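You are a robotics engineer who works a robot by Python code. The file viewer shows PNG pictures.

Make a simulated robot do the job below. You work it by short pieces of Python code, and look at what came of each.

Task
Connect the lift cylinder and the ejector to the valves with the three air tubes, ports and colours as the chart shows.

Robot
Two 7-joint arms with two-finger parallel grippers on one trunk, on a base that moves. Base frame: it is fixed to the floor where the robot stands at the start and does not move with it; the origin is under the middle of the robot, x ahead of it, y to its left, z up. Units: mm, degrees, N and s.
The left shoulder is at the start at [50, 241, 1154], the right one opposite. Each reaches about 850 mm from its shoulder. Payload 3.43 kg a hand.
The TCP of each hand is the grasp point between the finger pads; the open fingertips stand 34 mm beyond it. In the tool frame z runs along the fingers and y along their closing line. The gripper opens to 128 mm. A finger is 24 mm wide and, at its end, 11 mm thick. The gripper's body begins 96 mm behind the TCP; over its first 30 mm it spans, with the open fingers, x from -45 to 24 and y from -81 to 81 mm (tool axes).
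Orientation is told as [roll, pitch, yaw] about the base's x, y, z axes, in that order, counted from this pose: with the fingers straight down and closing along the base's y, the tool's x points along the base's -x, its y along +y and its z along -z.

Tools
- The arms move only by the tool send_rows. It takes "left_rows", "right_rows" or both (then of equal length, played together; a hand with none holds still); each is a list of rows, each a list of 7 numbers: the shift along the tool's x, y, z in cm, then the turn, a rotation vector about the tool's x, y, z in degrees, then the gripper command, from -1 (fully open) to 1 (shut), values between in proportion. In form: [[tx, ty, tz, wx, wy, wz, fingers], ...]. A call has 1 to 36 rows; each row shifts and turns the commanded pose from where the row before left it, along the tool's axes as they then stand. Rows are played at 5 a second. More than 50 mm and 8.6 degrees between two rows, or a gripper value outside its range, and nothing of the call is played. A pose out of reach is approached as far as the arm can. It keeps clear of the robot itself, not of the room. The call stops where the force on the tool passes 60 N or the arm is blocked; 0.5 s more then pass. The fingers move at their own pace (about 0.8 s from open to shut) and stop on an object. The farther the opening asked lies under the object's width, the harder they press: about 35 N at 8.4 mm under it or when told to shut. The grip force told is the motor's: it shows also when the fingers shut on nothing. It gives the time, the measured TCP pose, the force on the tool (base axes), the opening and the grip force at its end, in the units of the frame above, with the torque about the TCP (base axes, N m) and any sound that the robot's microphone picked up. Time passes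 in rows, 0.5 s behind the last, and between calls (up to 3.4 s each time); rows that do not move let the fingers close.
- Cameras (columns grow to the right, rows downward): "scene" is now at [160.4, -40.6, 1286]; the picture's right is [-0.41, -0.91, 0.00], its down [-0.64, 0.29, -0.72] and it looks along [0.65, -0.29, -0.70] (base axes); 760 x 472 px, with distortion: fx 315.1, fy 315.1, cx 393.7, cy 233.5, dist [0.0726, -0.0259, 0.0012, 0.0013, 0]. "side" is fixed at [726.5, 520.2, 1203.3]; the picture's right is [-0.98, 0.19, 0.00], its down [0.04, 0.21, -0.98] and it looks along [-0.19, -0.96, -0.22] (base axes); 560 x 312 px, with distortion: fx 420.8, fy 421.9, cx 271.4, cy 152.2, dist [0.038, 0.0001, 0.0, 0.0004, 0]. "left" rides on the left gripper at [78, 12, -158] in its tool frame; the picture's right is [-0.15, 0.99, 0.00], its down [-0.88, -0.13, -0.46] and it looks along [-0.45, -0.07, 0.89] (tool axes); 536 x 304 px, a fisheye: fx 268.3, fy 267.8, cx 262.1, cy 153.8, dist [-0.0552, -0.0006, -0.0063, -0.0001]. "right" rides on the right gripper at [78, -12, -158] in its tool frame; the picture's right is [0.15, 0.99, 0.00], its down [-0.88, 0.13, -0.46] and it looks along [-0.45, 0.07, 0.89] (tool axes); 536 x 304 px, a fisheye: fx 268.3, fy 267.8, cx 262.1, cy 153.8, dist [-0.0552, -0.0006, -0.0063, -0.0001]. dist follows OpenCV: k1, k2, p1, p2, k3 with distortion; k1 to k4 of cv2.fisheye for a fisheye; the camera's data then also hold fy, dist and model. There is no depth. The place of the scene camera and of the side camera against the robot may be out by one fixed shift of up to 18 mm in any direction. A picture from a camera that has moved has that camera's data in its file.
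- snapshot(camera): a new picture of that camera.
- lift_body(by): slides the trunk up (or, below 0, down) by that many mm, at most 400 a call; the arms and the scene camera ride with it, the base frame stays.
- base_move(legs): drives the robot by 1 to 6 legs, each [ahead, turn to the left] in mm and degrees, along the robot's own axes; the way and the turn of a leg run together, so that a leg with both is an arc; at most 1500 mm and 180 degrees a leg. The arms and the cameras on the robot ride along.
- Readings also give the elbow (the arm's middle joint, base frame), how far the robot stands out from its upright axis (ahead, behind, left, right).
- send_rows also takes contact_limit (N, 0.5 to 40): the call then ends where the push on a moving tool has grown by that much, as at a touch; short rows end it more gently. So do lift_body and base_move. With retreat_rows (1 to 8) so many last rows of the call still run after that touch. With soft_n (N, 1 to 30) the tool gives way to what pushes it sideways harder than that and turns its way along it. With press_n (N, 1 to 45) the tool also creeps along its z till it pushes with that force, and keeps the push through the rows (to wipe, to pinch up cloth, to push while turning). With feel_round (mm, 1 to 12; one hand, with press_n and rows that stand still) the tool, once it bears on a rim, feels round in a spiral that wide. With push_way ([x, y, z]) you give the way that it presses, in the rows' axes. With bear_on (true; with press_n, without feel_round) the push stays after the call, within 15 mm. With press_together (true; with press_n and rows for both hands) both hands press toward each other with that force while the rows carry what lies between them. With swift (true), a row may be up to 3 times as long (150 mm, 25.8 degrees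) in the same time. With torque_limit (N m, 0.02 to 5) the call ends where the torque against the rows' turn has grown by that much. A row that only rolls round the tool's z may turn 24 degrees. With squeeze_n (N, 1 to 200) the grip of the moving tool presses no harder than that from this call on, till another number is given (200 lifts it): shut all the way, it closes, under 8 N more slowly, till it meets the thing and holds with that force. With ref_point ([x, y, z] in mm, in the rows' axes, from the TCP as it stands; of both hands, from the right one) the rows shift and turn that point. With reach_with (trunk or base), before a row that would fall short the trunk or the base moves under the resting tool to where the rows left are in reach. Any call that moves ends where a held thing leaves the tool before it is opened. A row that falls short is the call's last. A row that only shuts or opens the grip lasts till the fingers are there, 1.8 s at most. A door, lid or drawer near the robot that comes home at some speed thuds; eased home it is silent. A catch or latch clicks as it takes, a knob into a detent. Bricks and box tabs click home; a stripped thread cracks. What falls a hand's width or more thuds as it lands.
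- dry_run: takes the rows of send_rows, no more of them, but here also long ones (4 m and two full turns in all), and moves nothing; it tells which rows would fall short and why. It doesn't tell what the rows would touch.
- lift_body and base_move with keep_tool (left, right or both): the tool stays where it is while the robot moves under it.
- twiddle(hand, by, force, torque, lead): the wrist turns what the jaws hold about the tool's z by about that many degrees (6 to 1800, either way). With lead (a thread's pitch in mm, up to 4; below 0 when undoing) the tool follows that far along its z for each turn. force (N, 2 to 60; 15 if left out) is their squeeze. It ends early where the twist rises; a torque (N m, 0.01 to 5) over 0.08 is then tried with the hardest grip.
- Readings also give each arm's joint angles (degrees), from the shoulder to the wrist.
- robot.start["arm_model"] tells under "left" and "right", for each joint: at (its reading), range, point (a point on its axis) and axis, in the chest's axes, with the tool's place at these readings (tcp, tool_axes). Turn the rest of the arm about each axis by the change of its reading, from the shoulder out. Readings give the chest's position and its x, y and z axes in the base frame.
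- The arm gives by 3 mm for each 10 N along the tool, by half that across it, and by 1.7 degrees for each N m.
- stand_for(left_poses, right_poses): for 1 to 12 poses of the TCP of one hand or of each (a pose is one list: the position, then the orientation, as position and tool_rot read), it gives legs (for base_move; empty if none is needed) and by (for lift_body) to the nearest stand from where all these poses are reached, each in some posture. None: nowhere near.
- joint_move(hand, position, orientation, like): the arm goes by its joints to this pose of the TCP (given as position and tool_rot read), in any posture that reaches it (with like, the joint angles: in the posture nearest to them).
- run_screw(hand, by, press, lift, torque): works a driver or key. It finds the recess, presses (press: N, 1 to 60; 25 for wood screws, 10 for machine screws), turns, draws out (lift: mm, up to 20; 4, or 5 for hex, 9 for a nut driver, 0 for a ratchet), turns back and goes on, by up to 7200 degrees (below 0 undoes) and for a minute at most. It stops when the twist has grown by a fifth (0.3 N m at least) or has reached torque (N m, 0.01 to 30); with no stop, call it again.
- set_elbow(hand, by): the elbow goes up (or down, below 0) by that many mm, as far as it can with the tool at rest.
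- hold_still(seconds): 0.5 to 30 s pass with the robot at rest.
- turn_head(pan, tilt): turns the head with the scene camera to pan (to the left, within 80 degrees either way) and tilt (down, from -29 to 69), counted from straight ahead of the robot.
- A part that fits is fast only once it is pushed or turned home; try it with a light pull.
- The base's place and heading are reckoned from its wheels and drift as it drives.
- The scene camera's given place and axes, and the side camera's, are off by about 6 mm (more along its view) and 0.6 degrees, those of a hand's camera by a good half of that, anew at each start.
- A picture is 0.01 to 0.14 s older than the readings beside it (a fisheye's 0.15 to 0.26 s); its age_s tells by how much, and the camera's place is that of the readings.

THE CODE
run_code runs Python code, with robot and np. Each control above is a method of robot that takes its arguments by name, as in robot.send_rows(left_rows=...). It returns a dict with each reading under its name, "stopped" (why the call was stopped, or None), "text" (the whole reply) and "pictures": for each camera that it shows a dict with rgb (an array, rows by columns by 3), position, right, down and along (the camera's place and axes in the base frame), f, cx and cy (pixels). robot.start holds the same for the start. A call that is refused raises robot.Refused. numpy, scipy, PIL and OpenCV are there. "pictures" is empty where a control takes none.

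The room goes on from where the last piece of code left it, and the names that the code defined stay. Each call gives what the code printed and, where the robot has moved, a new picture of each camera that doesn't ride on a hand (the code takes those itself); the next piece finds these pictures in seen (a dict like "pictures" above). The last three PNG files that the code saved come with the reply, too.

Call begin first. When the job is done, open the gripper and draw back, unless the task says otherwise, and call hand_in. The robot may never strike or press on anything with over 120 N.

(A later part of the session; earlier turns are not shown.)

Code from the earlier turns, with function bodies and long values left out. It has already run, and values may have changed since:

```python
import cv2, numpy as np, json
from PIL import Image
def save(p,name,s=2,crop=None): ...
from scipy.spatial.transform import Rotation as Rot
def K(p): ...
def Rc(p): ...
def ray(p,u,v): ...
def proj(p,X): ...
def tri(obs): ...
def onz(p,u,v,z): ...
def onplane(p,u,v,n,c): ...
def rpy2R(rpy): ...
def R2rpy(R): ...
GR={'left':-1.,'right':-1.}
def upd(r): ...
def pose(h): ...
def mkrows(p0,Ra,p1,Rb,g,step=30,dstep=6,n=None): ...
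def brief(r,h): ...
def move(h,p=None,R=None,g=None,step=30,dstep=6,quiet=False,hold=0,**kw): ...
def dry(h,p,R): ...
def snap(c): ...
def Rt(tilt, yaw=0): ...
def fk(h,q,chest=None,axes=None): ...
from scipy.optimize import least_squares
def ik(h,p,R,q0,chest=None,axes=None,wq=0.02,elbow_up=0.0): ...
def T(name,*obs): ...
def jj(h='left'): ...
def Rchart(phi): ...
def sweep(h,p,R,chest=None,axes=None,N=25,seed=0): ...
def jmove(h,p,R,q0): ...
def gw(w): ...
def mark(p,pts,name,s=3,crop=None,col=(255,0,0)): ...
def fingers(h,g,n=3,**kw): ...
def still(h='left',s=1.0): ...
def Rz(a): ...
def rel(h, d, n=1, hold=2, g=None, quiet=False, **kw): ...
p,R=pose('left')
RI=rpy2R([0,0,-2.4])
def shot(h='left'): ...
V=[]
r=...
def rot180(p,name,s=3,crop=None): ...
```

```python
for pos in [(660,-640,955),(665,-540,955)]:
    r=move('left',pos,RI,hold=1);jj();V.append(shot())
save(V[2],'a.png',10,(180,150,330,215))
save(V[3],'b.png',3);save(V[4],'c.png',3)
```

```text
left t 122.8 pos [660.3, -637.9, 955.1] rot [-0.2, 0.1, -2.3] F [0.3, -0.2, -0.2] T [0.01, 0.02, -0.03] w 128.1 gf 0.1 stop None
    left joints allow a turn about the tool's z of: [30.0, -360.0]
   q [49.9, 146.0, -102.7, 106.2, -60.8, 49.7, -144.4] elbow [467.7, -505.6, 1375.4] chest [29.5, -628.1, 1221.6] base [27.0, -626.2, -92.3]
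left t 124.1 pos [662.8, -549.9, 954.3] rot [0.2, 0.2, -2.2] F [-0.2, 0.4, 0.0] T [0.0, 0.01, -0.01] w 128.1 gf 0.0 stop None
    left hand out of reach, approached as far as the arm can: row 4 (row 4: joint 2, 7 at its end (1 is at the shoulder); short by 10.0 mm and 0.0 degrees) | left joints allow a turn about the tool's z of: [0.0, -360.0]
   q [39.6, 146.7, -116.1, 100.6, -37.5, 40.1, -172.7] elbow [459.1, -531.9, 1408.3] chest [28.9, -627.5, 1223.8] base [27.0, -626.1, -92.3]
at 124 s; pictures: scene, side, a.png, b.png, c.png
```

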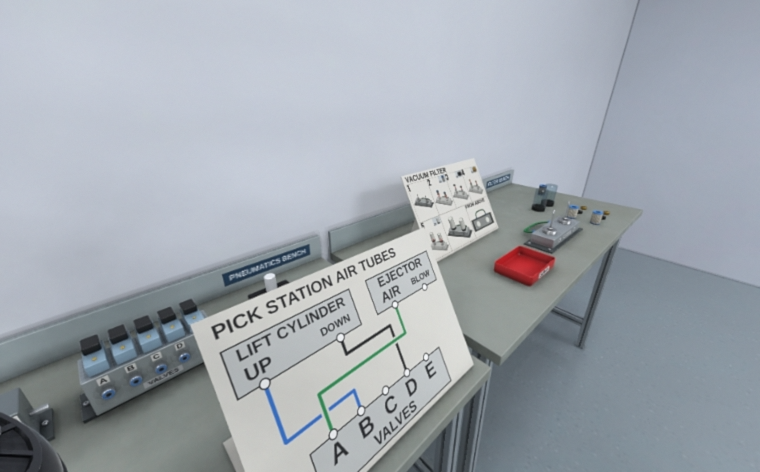

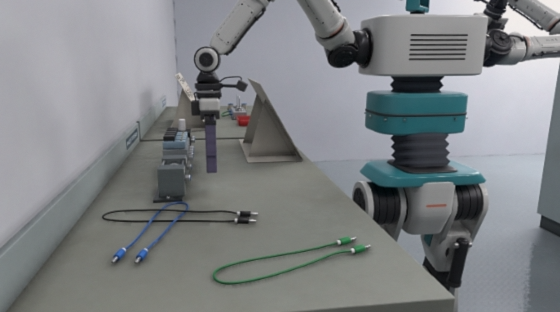

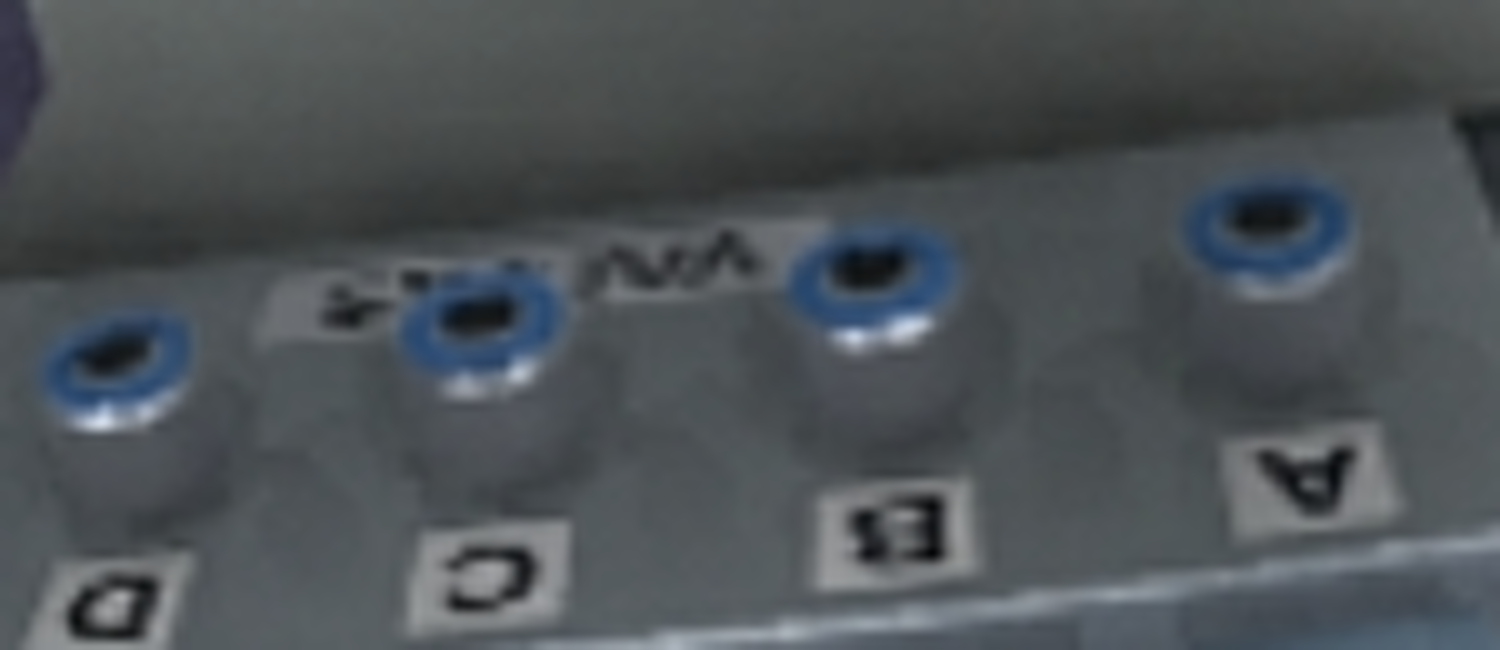

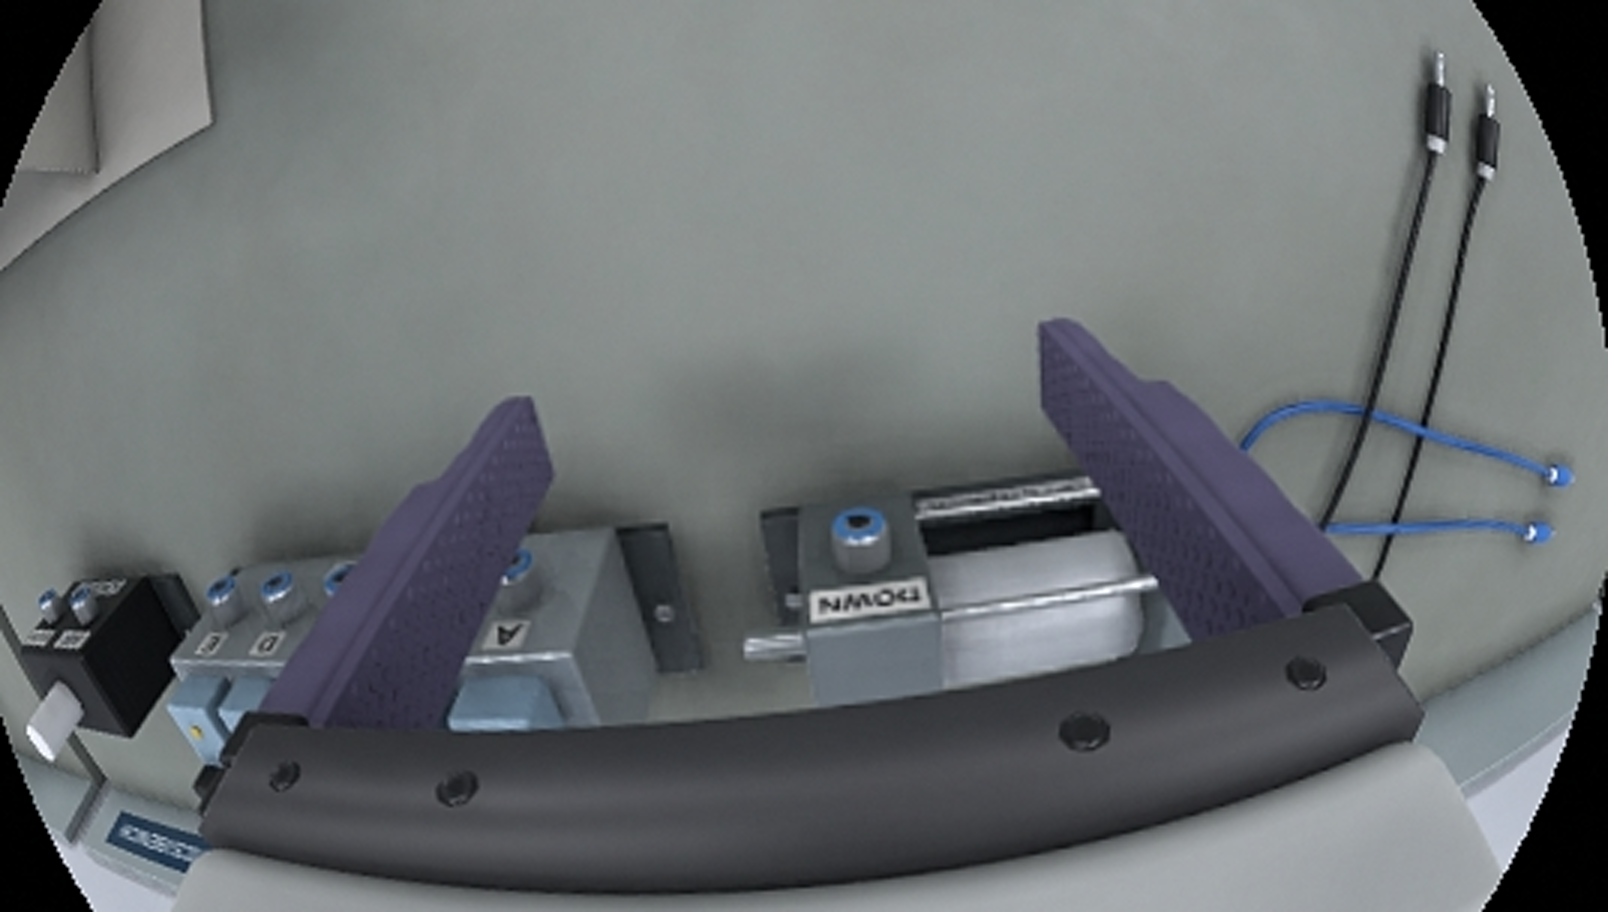

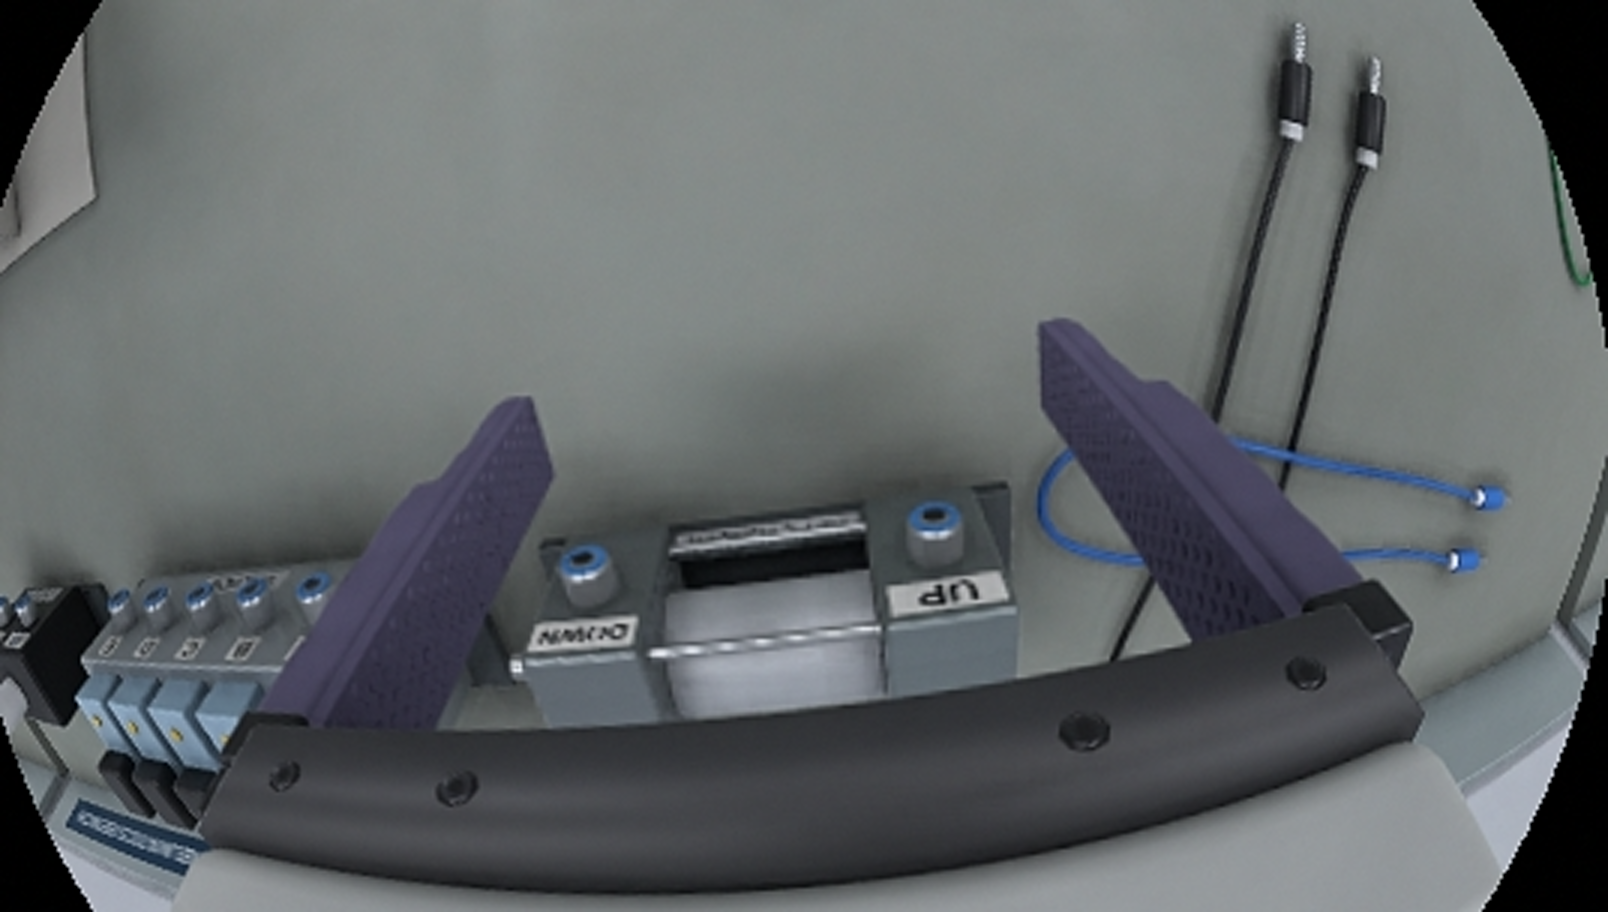

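```python
for pos,rpy in [((610,-650,1000),(0,0,-2.4)),((610,-780,940),(0,0,-2.4)),((640,-790,990),(0,0,35)),((650,-800,980),(0,0,-35)),((670,-800,1010),(0,0,-2.4)),((665,-930,945),(0,0,-2.4)),((640,-820,990),(0,-15,-2.4))]:
    r=move('left',pos,rpy,hold=2,quiet=True);V.append(shot());print(r['left_position'],r['left_tool_rot'],r['left_joint angles'])
PORT={}
man={'A':[(0,1478,411),(2,920,514),(4,313,581)],'B':[(0,1430,417),(2,801,530),(4,250,591)],'C':[(0,1374,427),(1,979,505),(2,684,545)],'D':[(0,1306,438),(1,861,521),(2,573,556),(3,276,582)],'E':[(1,744,537),(3,220,587)],
'AIR':[(0,837,507),(2,217,589)],'BLOW':[(0,683,526),(1,284,586)],'DOWN':[(1,1424,430),(3,858,521),(4,582,557)],'UP':[(1,1551,404),(2,1451,432),(4,933,514)]}
for k,o in man.items(): PORT[k]=T(k,*[(V[i],u,v) for i,u,v in o])
def hole(p,X,show=None):
    u,v=proj(p,X);d=np.linalg.norm(X-p['position']);rad=p['f']*8/d
    W=int(rad+7);u0,v0=int(round(u))-W,int(round(v))-W
    if u0<0 or v0<0 or u0+2*W+1>p['rgb'].shape[1] or v0+2*W+1>p['rgb'].shape[0]: return None
    s=6;im=cv2.resize(p['rgb'][v0:v0+2*W+1,u0:u0+2*W+1],None,fx=s,fy=s,interpolation=cv2.INTER_CUBIC).astype(float)
    bl=(im[...,2]-im[...,0])/(im[...,2]+im[...,0]+30)
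    m=((bl>0.2)&(im[...,2]>65)).astype(np.uint8)
    n,lab,st,ce=cv2.connectedComponentsWithStats(m)
    c0=np.array([(u-u0+.5)*s,(v-v0+.5)*s]);keep=[i for i in range(1,n) if st[i,4]>60 and np.linalg.norm(ce[i]-c0)<(rad+1)*s]
    if not keep: return None
    m=np.isin(lab,keep).astype(np.uint8)
    hull=cv2.convexHull(cv2.findNonZero(m));H=np.zeros_like(m);cv2.fillConvexPoly(H,hull,1)
    cosv=abs((X-p['position'])[0])/d
    if not 0.6<H.sum()/(np.pi*(rad*s)**2*(cosv+.1))<1.5: return None
    b=im[...,2];ring=np.median(b[m>0]);Hs=cv2.erode(H,np.ones((5,5),np.uint8))>0
    lo=np.percentile(b[Hs],3)
    if lo>0.6*ring: return None
    w=np.clip((lo+0.6*(ring-lo))-b,0,None)*Hs
    n,lab,st,ce=cv2.connectedComponentsWithStats((w>0).astype(np.uint8));i=1+np.argmax(st[1:,4]);w=np.minimum(w,0.4*(ring-lo))*(lab==i)
    yy,xx=np.mgrid[:w.shape[0],:w.shape[1]];cx_,cy_=(w*xx).sum()/w.sum(),(w*yy).sum()/w.sum()
    if show is not None:
        o=np.clip(im,0,255).astype(np.uint8).copy();cv2.circle(o,(int(cx_),int(cy_)),2,(255,0,0),-1);show.append(cv2.resize(o,(120,120)))
    return np.array([(cx_+.5)/s-.5+u0,(cy_+.5)/s-.5+v0])
def sheet(L,name,nc=12):
    L=L+[np.zeros_like(L[0])]*(-len(L)%nc)
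    Image.fromarray(np.vstack([np.hstack(L[i:i+nc]) for i in range(0,len(L),nc)])).save(name)
OBS=[];sh=[]
for i,v in enumerate(V):
    for k,X in PORT.items():
        uv=hole(v,X,sh)
        if uv is not None: OBS.append((i,k,uv))
sheet(sh,'a.png');print(len(OBS))
```

```text
[644.5, -592.0, 969.3] [0.7, 0.1, -2.2] [28.3, 146.9, -109.9, 108.6, -30.5, 35.4, -171.3]
[608.6, -782.9, 939.9] [0.1, 0.1, -2.2] [3.1, 137.1, -75.2, 115.7, -30.8, 26.5, -140.5]
[639.6, -788.2, 989.7] [-0.1, 0.0, 34.7] [-0.8, 143.1, -74.7, 109.5, -14.4, 35.2, -118.5]
[651.0, -800.9, 980.1] [0.0, 0.0, -35.0] [25.7, 133.8, -74.9, 105.9, -52.0, 48.3, -159.0]
[669.4, -797.7, 1009.8] [-0.1, 0.1, -2.4] [20.3, 136.9, -72.6, 101.3, -42.5, 50.7, -134.9]
[663.5, -929.4, 943.9] [0.2, 0.0, -2.5] [-2.1, 118.6, -45.1, 88.0, -50.0, 51.0, -118.2]
[640.5, -820.7, 990.9] [-0.3, -15.2, -2.1] [1.9, 145.3, -66.7, 120.7, -58.8, 22.6, -107.8]
A [ 705.2 -738.   905.3] [0.5 1.2 1. ]
B [ 703.8 -774.4  906. ] [1.5 0.9 0.8]
C [ 702.  -810.5  907.9] [2.  1.6 0.4]
D [ 701.  -846.4  907. ] [1.9 1.4 0.9 0.9]
E [ 700.6 -881.9  907.5] [0.3 0.3]
AIR [  694.2 -1015.6   906.6] [1. 1.]
BLOW [  692.5 -1064.1   906.6] [1.2 1.2]
DOWN [ 709.7 -624.5  908.1] [1.7 0.1 1.6]
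UP [ 715.2 -515.4  907.4] [1.6 0.4 1.9]
64
at 136 s; pictures: scene, side, a.png
```

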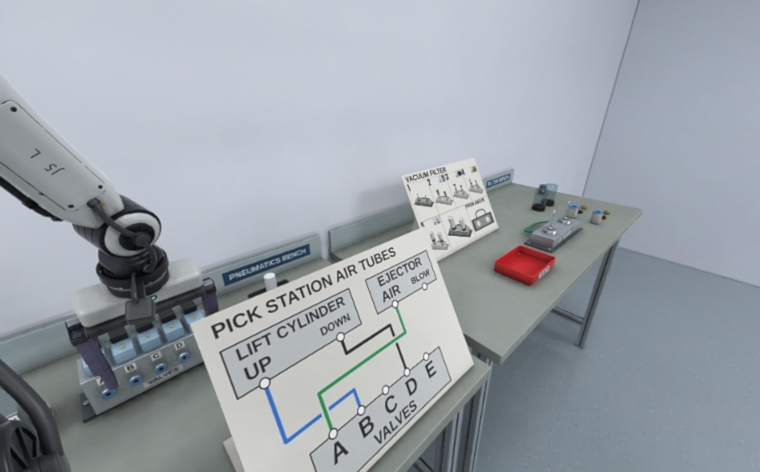

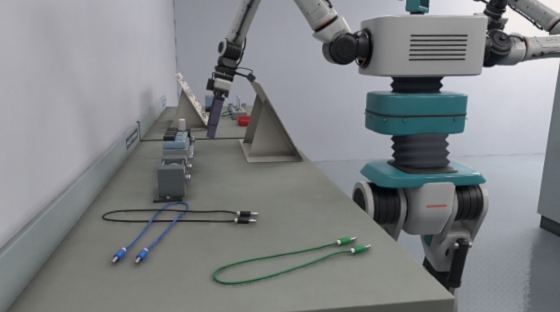

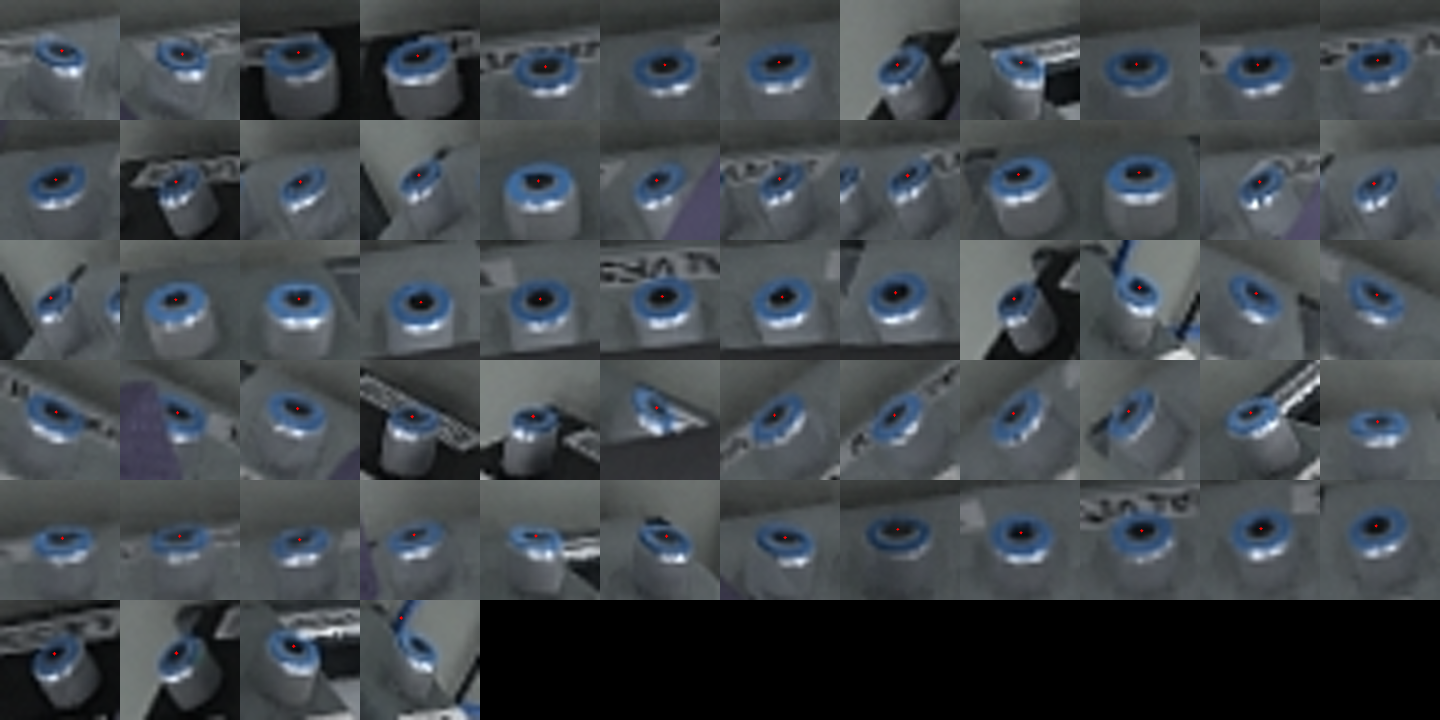

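```python
names=list(PORT)
for v in V[:3]:
    print((v['R'].T@(v['position']-v['tcp'])).round(2).tolist(),(Rc(v)@v['R']).round(3).tolist())
CAMt=np.mean([v['R'].T@(v['position']-v['tcp']) for v in V],0)
CAMR=Rot.from_matrix([(Rc(v)@v['R']).T for v in V]).mean().as_matrix()  # columns: right, down, along in tool axes
def camat(v,tcp,R,dr=np.zeros(3),dt=np.zeros(3)):
    q=dict(v);C=R@Rot.from_rotvec(np.radians(dr)).as_matrix()@CAMR
    q['position']=tcp+R@(CAMt+dt);q['right'],q['down'],q['along']=C.T;return q
def resid(x):
    dr,dt=x[:3],x[3:6];P=x[6:6+27].reshape(9,3);E=x[33:].reshape(-1,6)
    cams=[camat(v,v['tcp']+e[:3],Rot.from_rotvec(np.radians(e[3:])).as_matrix()@v['R'],dr,dt) for v,e in zip(V,E)]
    r=[(proj(cams[i],P[names.index(k)])-uv)/0.3 for i,k,uv in OBS]
    return np.r_[np.concatenate(r),dr/0.4,dt/3,(E[:,:3]/0.8).ravel(),(E[:,3:]/0.15).ravel()]
x0=np.r_[np.zeros(6),np.concatenate([PORT[k] for k in names]),np.zeros(6*len(V))]
s=least_squares(resid,x0,loss='soft_l1',f_scale=2)
rr=resid(s.x)[:2*len(OBS)].reshape(-1,2)*0.3
OBS=[o for o,e in zip(OBS,rr) if np.linalg.norm(e)<1.0]
s=least_squares(resid,s.x);rr=resid(s.x)[:2*len(OBS)].reshape(-1,2)*0.3
sd_=np.sqrt(np.diag(np.linalg.inv(s.jac.T@s.jac)))
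print(len(OBS),'rms px',rr.std());print('dr',s.x[:3].round(2).tolist(),sd_[:3].round(2).tolist(),'dt',s.x[3:6],sd_[3:6])
for i,k in enumerate(names): PORT[k]=s.x[6+3*i:9+3*i].copy();print(k,PORT[k],sd_[6+3*i:9+3*i])
print(s.x[33:].reshape(-1,6).round(2).tolist())
DR,DT=s.x[:3].copy(),s.x[3:6].copy()
PP=np.array([PORT[k] for k in names]);print('line yaw',-np.degrees(np.arctan(np.polyfit(PP[:,1],PP[:,0],1)[0])))
```

```text
[77.33, 11.3, -158.12] [[-0.147, 0.989, 0.001], [-0.881, -0.13, -0.454], [-0.449, -0.068, 0.891]]
[76.77, 12.52, -158.8] [[-0.147, 0.989, 0.0], [-0.879, -0.13, -0.459], [-0.454, -0.067, 0.889]]
[78.03, 11.74, -157.11] [[-0.146, 0.989, -0.002], [-0.881, -0.13, -0.455], [-0.451, -0.065, 0.89]]
63 rms px 0.0820143557547799
dr [0.13, -0.06, 0.42] [0.16, 0.21, 0.13] dt [-2.   0.4  3.3] [1.2 1.2 2.3]
A [ 706.4 -739.8  904.7] [1.  1.  2.4]
B [ 704.7 -775.5  904.8] [1.  1.  2.4]
C [ 703.  -811.3  905.2] [1.  1.  2.4]
D [ 701.2 -847.2  905.4] [1.  1.  2.4]
E [ 699.4 -882.8  905.9] [1.  1.  2.4]
AIR [  692.8 -1015.8   906.6] [1.2 1.2 2.6]
BLOW [  690.6 -1063.2   907. ] [1.3 1.4 2.7]
DOWN [ 712.  -626.8  903.9] [1.1 1.1 2.5]
UP [ 718.1 -516.3  902.2] [1.5 1.2 2.9]
[[-0.2, -0.11, -0.21, 0.01, 0.01, -0.05], [-0.17, -0.06, -0.53, -0.13, 0.03, 0.06], [-1.12, 0.82, -0.95, 0.01, 0.06, 0.02], [-0.16, -0.23, -0.09, -0.02, 0.01, 0.0], [-0.04, -1.06, 0.52, -0.08, -0.01, -0.07], [-0.73, 0.9, -0.54, 0.09, 0.05, 0.02], [0.86, 0.58, 0.11, 0.08, -0.03, 0.02], [-0.03, 0.48, -0.32, 0.02, 0.01, -0.01], [0.37, 0.52, 0.22, 0.03, -0.02, 0.02], [0.33, -1.17, 0.96, 0.02, -0.05, -0.07], [0.18, -0.41, 0.06, -0.0, -0.01, -0.02], [0.71, -0.27, 0.77, -0.05, -0.06, 0.0]]
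line yaw -2.8628739808999533
at 136 s; pictures: none, as the robot has not moved
```

```python
def fuse(v):
    Rcam=Rc(v).T@CAMR.T
    R=Rot.from_matrix([v['R'],Rcam]).mean().as_matrix()
    return (v['tcp']+v['position']-R@CAMt)/2,R
CAMt=np.array([78,12,-158.]); print(np.mean([v['R'].T@(v['position']-v['tcp']) for v in V],0),np.std([v['R'].T@(v['position']-v['tcp']) for v in V],0))
FV=[fuse(v) for v in V]
def resid(x,eq,fre):
    dr,dt=x[:3],x[3:6];P=x[6:6+27].reshape(9,3);it=x[33:37];E=x[37:].reshape(-1,6)
    cams=[]
    for v,(t,R),e in zip(V,FV,E):
        c=camat(v,t+e[:3],Rot.from_rotvec(np.radians(e[3:])).as_matrix()@R,dr,dt)
        c['f']=v['f']*(1+it[0]);c['fy']=v['fy']*(1+it[0]);c['cx']+=it[1];c['cy']+=it[2];c['dist']=v['dist']+[it[3],0,0,0];cams.append(c)
    r=[(proj(cams[i],P[names.index(k)])-uv)/0.15 for i,k,uv in OBS]
    return np.r_[np.concatenate(r),dr/0.4,dt/3,(E[:,:3]/0.55).ravel(),(E[:,3:]/0.1).ravel(),it/np.array([.005,1,1,.005])/fre,(P[:,2]-P[:,2].mean())*eq]
for eq,fre in [(0,.01),(0,1),(10,.01),(10,1)]:
    x0=np.r_[np.zeros(6),np.concatenate([PORT[k] for k in names]),np.zeros(4+6*len(V))]
    s=least_squares(resid,x0,args=(eq,fre),x_scale='jac')
    print(eq,fre,'cost',round(s.cost,1),'dr',s.x[:3].round(2).tolist(),'dt',s.x[3:6],'intr',s.x[33:37].round(4).tolist());print('   z',s.x[8:33:3],'x',s.x[6:33:3],'y',s.x[7:33:3])
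```

```text
[  77.8   11.8 -158.4] [0.5 0.8 0.7]
0 0.01 cost 37.8 dr [0.1, -0.09, 0.35] dt [-1.5  0.4  4.4] intr [0.0, -0.0, -0.0002, 0.0]
   z [903.3 903.4 903.7 903.8 904.2 904.7 905.1 902.7 901.3] x [706.  704.4 702.7 701.  699.2 692.9 690.7 711.4 717.1] y [ -739.3  -775.1  -811.   -846.8  -882.6 -1015.8 -1063.3  -626.4  -516. ]
0 1 cost 37.4 dr [0.09, -0.03, 0.35] dt [-1.3  0.5  4.2] intr [0.0015, 0.0045, -0.2936, -0.0004]
   z [903.2 903.2 903.5 903.7 904.1 904.6 904.9 902.5 901.1] x [706.  704.4 702.7 701.  699.3 693.  690.9 711.5 717.3] y [ -739.3  -775.1  -811.   -846.8  -882.6 -1015.7 -1063.3  -626.4  -516. ]
10 0.01 cost 40.1 dr [-0.09, -0.12, 0.27] dt [-1.3 -0.4  4.3] intr [-0.0, -0.0001, -0.0002, -0.0]
   z [903.6 903.6 903.6 903.6 903.7 903.6 903.6 903.6 903.6] x [705.9 704.3 702.7 701.1 699.5 693.5 691.5 711.  715.9] y [ -739.   -774.8  -810.7  -846.6  -882.5 -1016.1 -1064.   -626.3  -516.5]
10 1 cost 39.8 dr [-0.05, -0.07, 0.29] dt [-1.2 -0.3  4.1] intr [0.001, -0.1848, -0.2873, -0.0005]
   z [903.6 903.6 903.6 903.6 903.6 903.6 903.6 903.6 903.6] x [705.9 704.3 702.8 701.1 699.6 693.6 691.6 711.  715.9] y [ -739.   -774.8  -810.7  -846.6  -882.5 -1016.1 -1064.   -626.3  -516.5]
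at 136 s; pictures: none, as the robot has not moved
```

```python
s=least_squares(resid,x0,args=(10,.01),x_scale='jac')
DR,DT=s.x[:3].copy(),s.x[3:6].copy()
for i,k in enumerate(names): PORT[k]=s.x[6+3*i:9+3*i].copy()
def toolcam(v,dr=None,dt=None): return camat(v,np.zeros(3),np.eye(3),DR if dr is None else dr,DT if dt is None else dt)
v=V[2]
for dt in (DT,np.zeros(3)):
  for sy in (-64,64):
    print(dt,[(proj(toolcam(v,dt=dt),[sx,sy,34])).round(1).tolist() for sx in (12,-12)])
mark(toolcam(v),[[sx,sy,z] for sx in (-12,12) for sy in (-64,64) for z in (34,20,0,-20)],'a.png',10,(140,115,200,185))
mark(toolcam(v),[[sx,sy,z] for sx in (-12,12) for sy in (-64,64) for z in (34,20,0,-20)],'b.png',10,(335,95,395,165))
a=np.hstack([np.array(Image.open('a.png')),np.array(Image.open('b.png'))]);Image.fromarray(a).save('c.png')
```

```text
[-1.3 -0.4  4.3] [[178.6, 129.9], [186.5, 156.6]]
[-1.3 -0.4  4.3] [[343.1, 106.1], [344.2, 134.9]]
[0. 0. 0.] [[180.1, 129.4], [187.7, 155.7]]
[0. 0. 0.] [[341.3, 106.1], [342.4, 134.3]]
at 136 s; pictures: a.png, b.png, c.png
```

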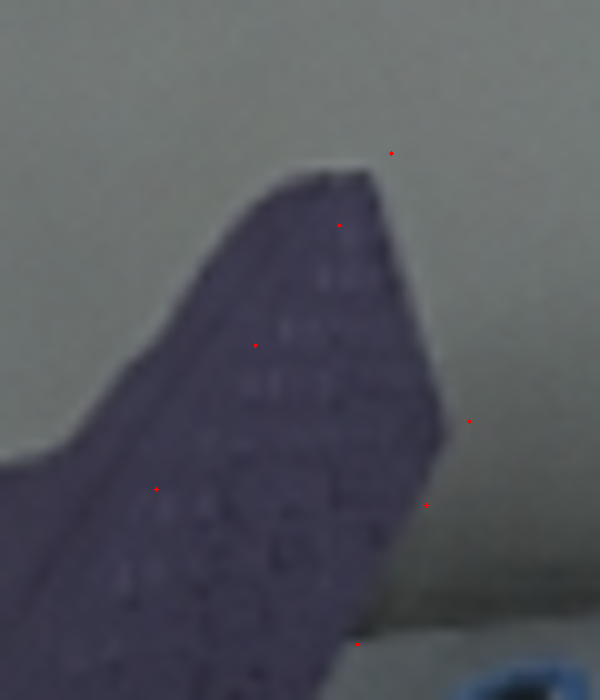

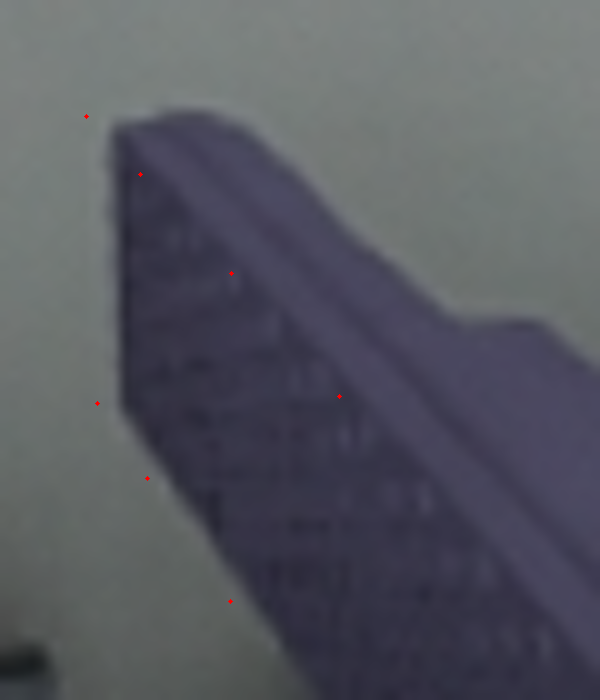

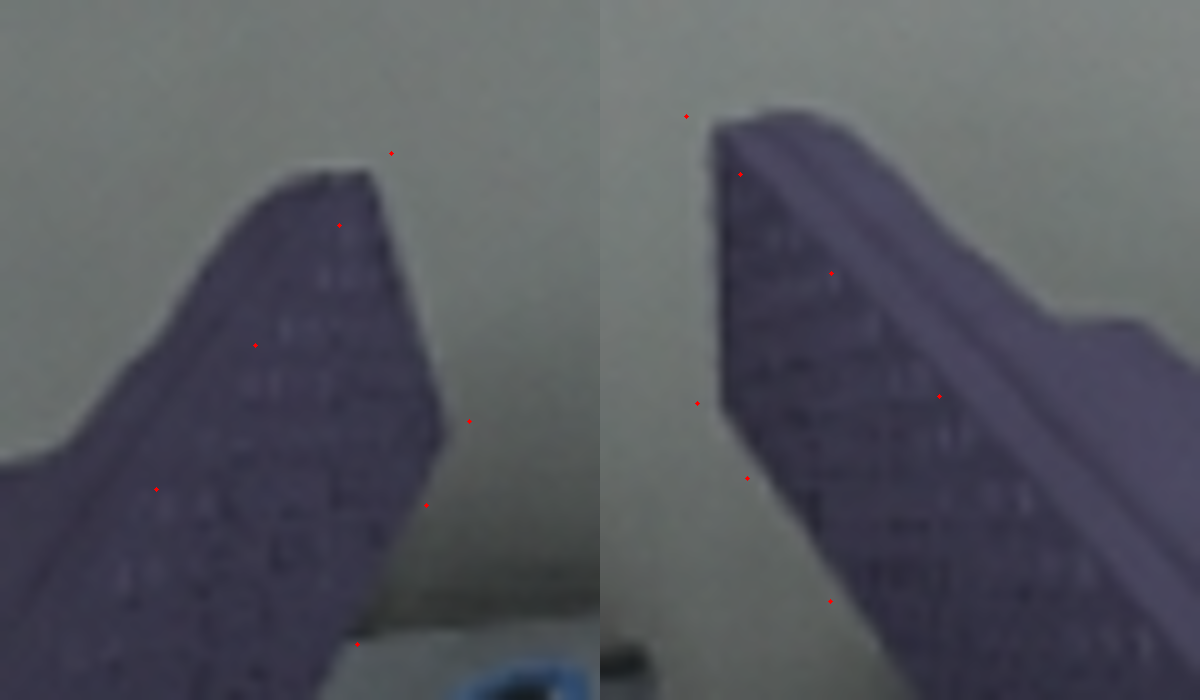

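```python
def shot(h='left'):
    v=snap(h);v['tcp'],v['R']=pose(h);t,R=fuse(v);c=camat(v,t,R,DR,DT);c['tcp'],c['R']=t,R;c['raw']=v;return c
r=move('left',[620,-850,950],RI,g=gw(30));jj()
r=move('left',[620,-850,902],RI,step=12,contact_limit=4,hold=1)
for i in range(16):
    r=rel('left',[0,0,-1],hold=3);c=shot();print('      fused z',c['tcp'][2].round(1),r['left_mean force'])
    if r['left_mean force'][2]>5: break
r=rel('left',[0,0,20])
```

```text
left t 137.8 pos [622.7, -850.5, 951.0] rot [0.2, 0.2, -2.7] F [-0.7, 0.4, 0.3] T [0.0, 0.05, 0.02] w 29.9 gf 0.1 stop None
    left joints allow a turn about the tool's z of: [60.0, -350.0]
   q [10.2, 130.0, -63.6, 107.6, -49.1, 40.9, -119.5] elbow [517.0, -674.9, 1408.5] chest [28.8, -627.1, 1222.1] base [27.0, -626.1, -92.3]
left t 140.3 pos [618.3, -849.1, 901.6] rot [0.0, 0.1, -2.3] F [0.5, 0.4, 0.5] T [0.01, -0.02, 0.05] w 29.9 gf 0.0 stop None
    left joints allow a turn about the tool's z of: [60.0, -360.0]
   [617.5, -850.2, 900.6] [0.0, 0.1, -2.3] F [-0.6, 0.5, -0.4] T [0.0, -0.03, 0.01] w 29.9  []
      fused z 901.3 [0.09, -0.04, 0.13]
   [618.1, -850.7, 900.8] [0.0, 0.1, -2.3] F [-1.1, -0.4, 1.0] T [0.02, 0.03, -0.01] w 29.9  []
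      fused z 900.9 [0.38, 0.26, -0.07]
   [617.5, -849.7, 898.5] [0.0, 0.1, -2.3] F [0.3, 0.0, 0.7] T [0.01, -0.01, 0.03] w 29.9  []
      fused z 899.0 [0.01, 0.2, -0.23]
   [617.7, -849.6, 897.5] [0.0, 0.1, -2.3] F [-0.3, -0.1, -0.5] T [-0.04, -0.04, 0.02] w 29.9  []
      fused z 897.4 [-0.01, 0.15, 0.04]
   [619.0, -849.4, 896.3] [0.0, 0.1, -2.3] F [0.1, -0.4, -0.9] T [-0.02, 0.0, 0.01] w 29.9  []
      fused z 896.6 [0.0, 0.12, -0.08]
   [618.2, -850.7, 894.8] [0.0, 0.1, -2.3] F [0.1, -0.2, -0.1] T [0.01, 0.0, 0.03] w 29.9  []
      fused z 895.1 [-0.12, -0.21, 0.01]
   [618.8, -850.7, 893.8] [0.0, 0.1, -2.3] F [-0.3, 0.9, 0.5] T [-0.05, -0.02, 0.04] w 29.9  []
      fused z 894.3 [0.0, 0.01, 0.01]
   [618.5, -849.7, 892.3] [0.0, 0.1, -2.3] F [0.1, 0.7, 0.1] T [0.0, -0.03, 0.0] w 29.9  []
      fused z 893.1 [-0.07, -0.12, -0.09]
   [618.7, -849.1, 891.8] [0.0, 0.1, -2.3] F [-0.2, -0.5, 0.9] T [-0.04, -0.02, 0.01] w 29.9  []
      fused z 891.9 [-0.06, -0.37, -0.07]
   [618.4, -851.3, 889.9] [0.0, 0.1, -2.3] F [0.4, -0.3, 0.1] T [-0.01, 0.03, -0.02] w 29.9  []
      fused z 890.1 [0.01, 0.03, -0.04]
   [617.8, -850.7, 890.9] [0.0, 0.1, -2.3] F [0.4, 0.3, 0.2] T [0.01, 0.01, 0.02] w 29.9  []
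      fused z 891.0 [-0.09, 0.2, 0.01]
   [616.6, -849.8, 888.5] [0.0, 0.1, -2.3] F [-0.1, 0.5, 0.4] T [0.01, 0.02, -0.04] w 29.9  []
      fused z 889.3 [-0.16, 0.02, 0.09]
   [619.6, -849.9, 887.5] [0.0, 0.1, -2.3] F [1.3, -0.1, -0.4] T [-0.01, 0.0, 0.01] w 29.9  []
      fused z 887.9 [0.16, 0.39, 0.04]
   [617.0, -850.3, 887.4] [0.0, 0.1, -2.3] F [-0.3, -0.5, -1.2] T [0.02, -0.01, -0.02] w 29.9  []
      fused z 887.6 [0.17, 0.01, -0.31]
   [618.1, -849.8, 885.6] [0.0, 0.1, -2.3] F [0.4, 1.0, -0.9] T [0.0, 0.0, 0.0] w 29.9  []
      fused z 885.7 [-0.34, 0.03, 0.11]
   [617.8, -850.9, 883.8] [0.0, 0.1, -2.3] F [0.6, -0.1, 0.6] T [-0.02, 0.0, 0.02] w 29.9  []
      fused z 884.5 [-0.13, 0.04, -0.11]
   [618.1, -851.5, 904.9] [0.0, 0.1, -2.3] F [-0.3, -0.2, -0.2] T [0.01, 0.0, -0.02] w 29.9  []
at 155 s; pictures: scene, side
```

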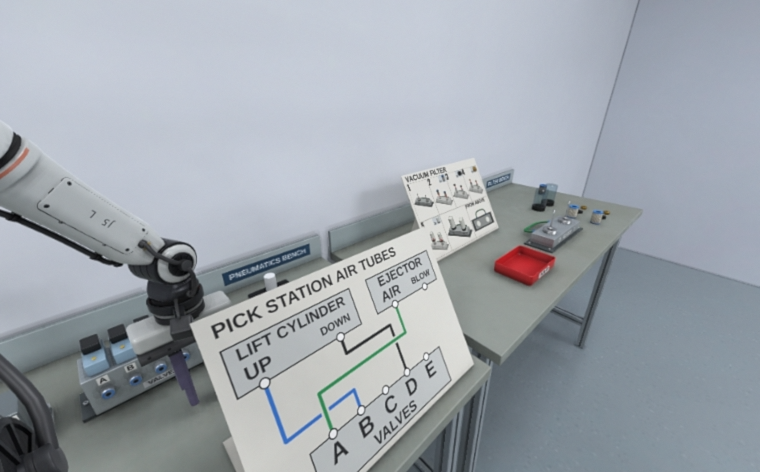

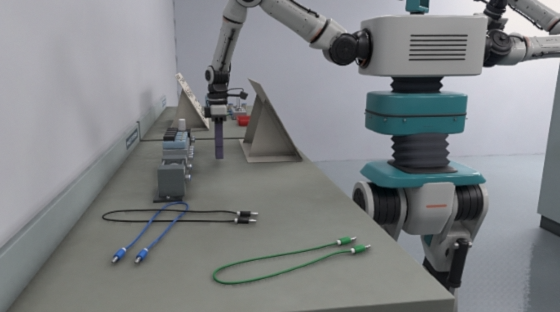

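```python
r=rel('left',[0,0,-19],n=4,contact_limit=4)
for i in range(12):
    r=rel('left',[0,0,-1],hold=3,quiet=True);c=shot();print('fused z',c['tcp'][2].round(1),r['left_mean force'],r['left_ft_torque'])
    if r['left_mean force'][2]>5: break
r=rel('left',[0,0,25])
```

```text
[618.0, -849.5, 887.1] [0.0, 0.1, -2.3] F [-0.3, -0.1, -0.1] T [-0.02, -0.01, 0.01] w 29.9  []
fused z 885.7 [-0.22, -0.18, -0.03] [-0.04, 0.01, -0.02]
fused z 884.6 [0.05, 0.04, -0.31] [0.02, 0.0, -0.01]
fused z 884.1 [-0.44, 0.27, 1.43] [0.03, -0.04, -0.04]
fused z 884.1 [-1.37, 1.49, 4.68] [0.0, 0.0, -0.01]
fused z 884.1 [-3.06, 0.52, 7.1] [0.06, 0.04, -0.03]
   [618.7, -850.6, 904.5] [0.0, 0.1, -2.3] F [-0.8, 0.8, 0.0] T [-0.01, 0.04, 0.0] w 29.7  []
at 162 s; pictures: scene, side
```

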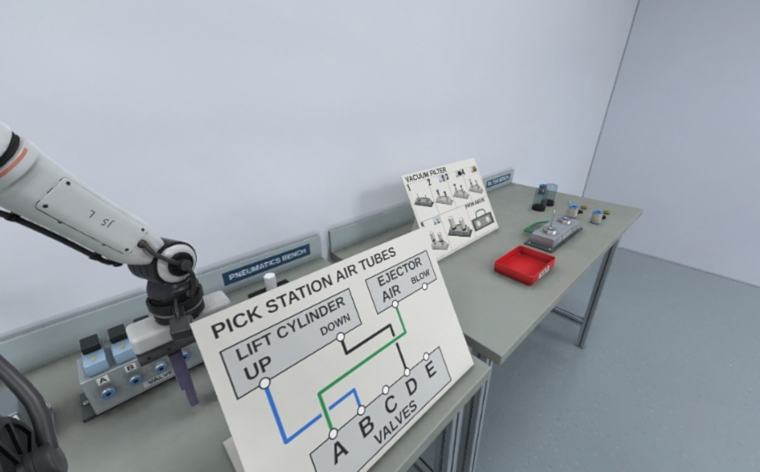

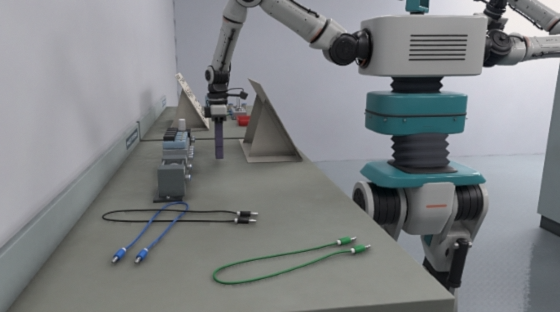

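```python
ZT=850.1
r=move('left',[600,-850,1060],[0,0,30],g=gw(40),quiet=True)
r=move('left',[540,-800,1060],[0,0,110],quiet=True);jj()
r=upd(robot.base_move(legs=[[-760,0]]));brief(r,'left');jj()
r=move('left',[480,-170,1020],[0,0,190]);jj()
G1=shot();save(G1,'a.png',3)
```

```text
q [57.4, 140.2, -64.7, 127.5, -68.2, 78.0, 13.2] elbow [487.6, -510.7, 1353.4] chest [27.5, -626.7, 1224.9] base [27.0, -626.1, -92.3]
left t 171.1 pos [574.1, -45.9, 1061.6] rot [0.3, -0.2, 109.4] F [-1.4, 0.3, 0.9] T [-0.01, 0.03, -0.02] w 39.7 gf 0.1 stop None
   q [57.3, 140.2, -64.6, 127.4, -68.1, 77.9, 13.1] elbow [526.4, 246.5, 1357.3] chest [63.4, 133.9, 1224.8] base [61.1, 129.5, -93.2]
left t 174.4 pos [481.0, -169.1, 1019.3] rot [-0.3, 0.0, -170.1] F [-0.4, -0.2, 0.0] T [-0.01, 0.03, -0.03] w 39.7 gf 0.0 stop None
    left joints allow a turn about the tool's z of: [300.0, -70.0]
   q [25.0, 116.3, -34.0, 128.3, -74.3, 71.0, 125.6] elbow [586.1, 95.1, 1349.0] chest [63.1, 134.9, 1226.8] base [61.1, 129.9, -93.2]
at 174 s; pictures: scene, side, a.png
```

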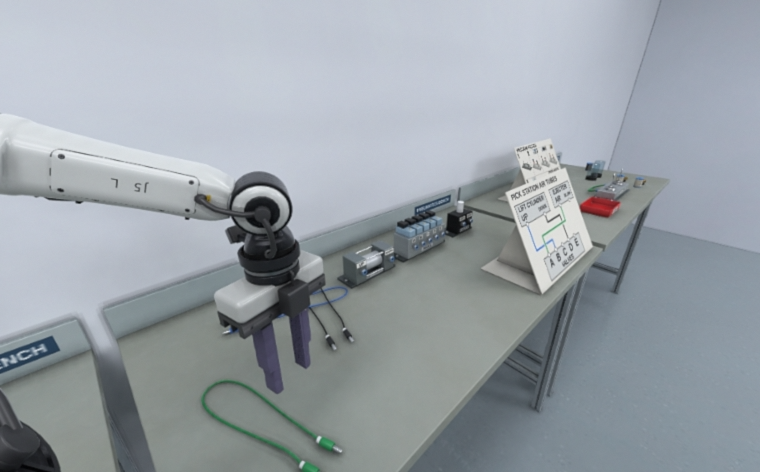

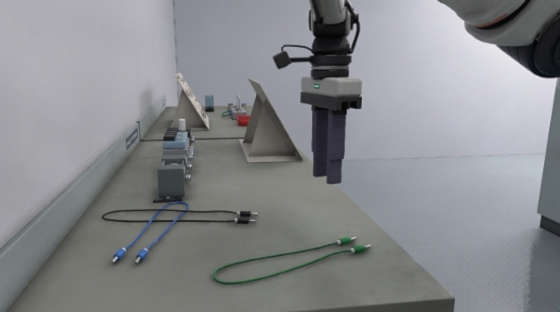

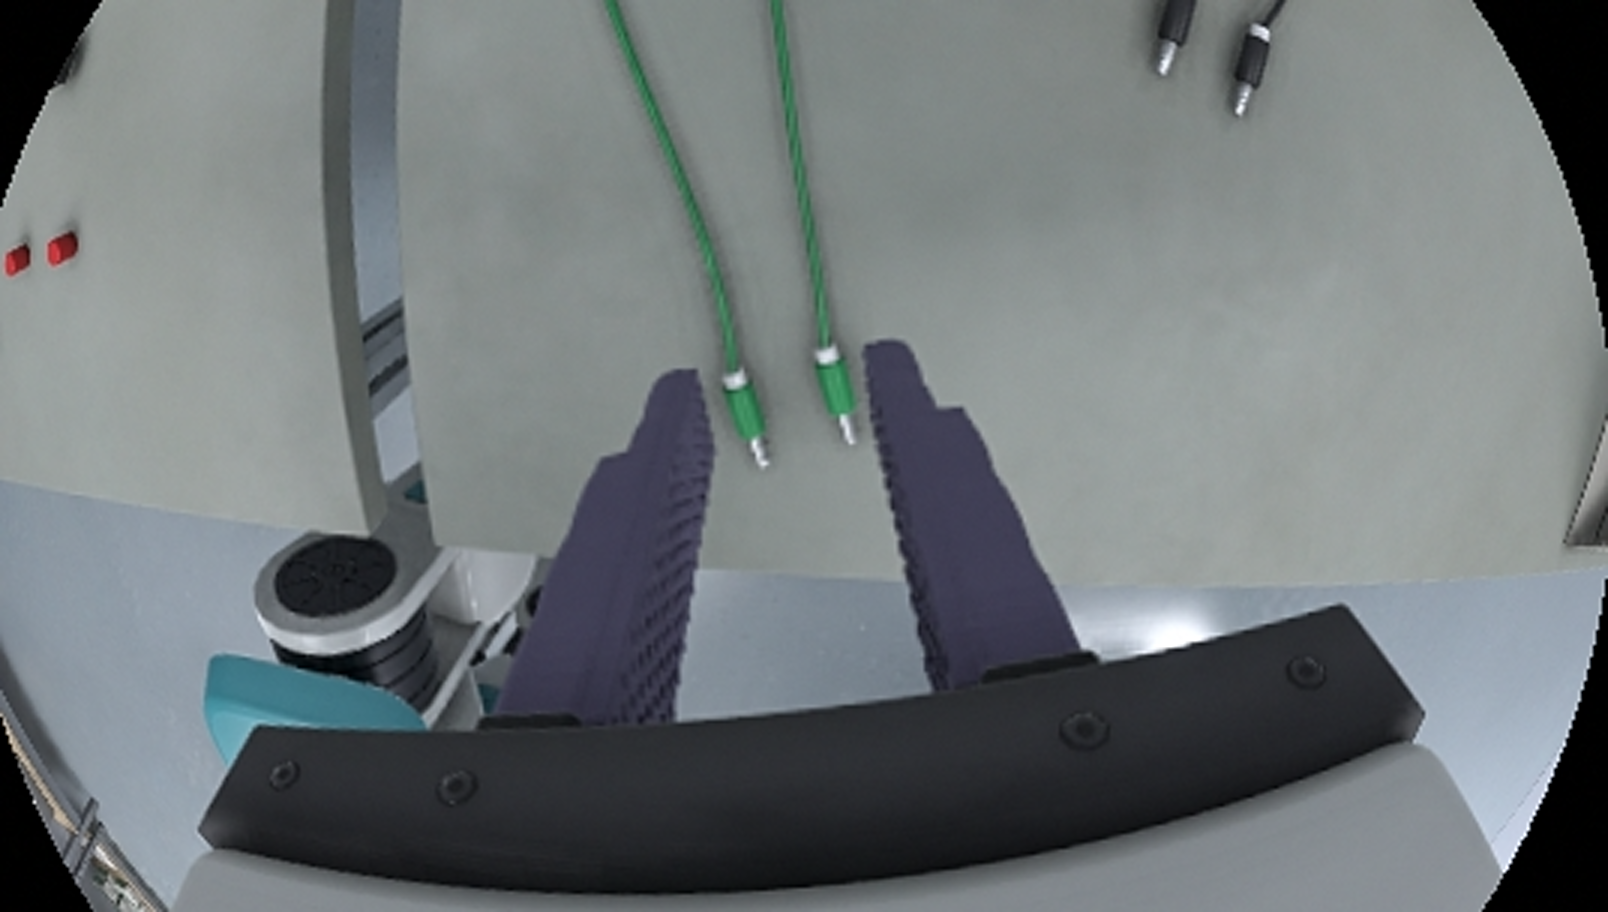

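```python
def px(u,v,s=3): return ((u+.5)/s-.5,(v+.5)/s-.5)
a=onz(G1,*px(827,353),861);b=onz(G1,*px(851,442),861);print(a,b,np.degrees(np.arctan2(*(a-b)[1::-1])))
yaw=180+np.degrees(np.arctan2(*(a-b)[1::-1]))
c0=onz(G1,*px(836,388),861);Rp=rpy2R([0,0,yaw])
GV=[]
for dy,dx,z in [(-55,0,905),(55,0,930),(0,40,905),(0,-50,905),(0,0,915)]:
    t=c0+Rp[:,1]*dy+Rp[:,0]*dx;t[2]=z+10
    r=move('left',t,Rp,g=gw(128),hold=2,quiet=True);GV.append(shot())
L=[]
for v in GV:
    u,w=proj(v,c0);u=int(u);w=int(w);print(u-25,w-40)
    L.append(cv2.resize(v['rgb'][w-40:w+40,u-25:u+25],None,fx=6,fy=6,interpolation=cv2.INTER_CUBIC))
sheet(L,'a.png',5);save(GV[-1],'b.png',3)
```

```text
[ 447.6 -186.3  861. ] [ 407.2 -198.3  861. ] 16.57398250521258
301 72
181 79
243 124
224 21
235 77
at 181 s; pictures: scene, side, a.png, b.png
```

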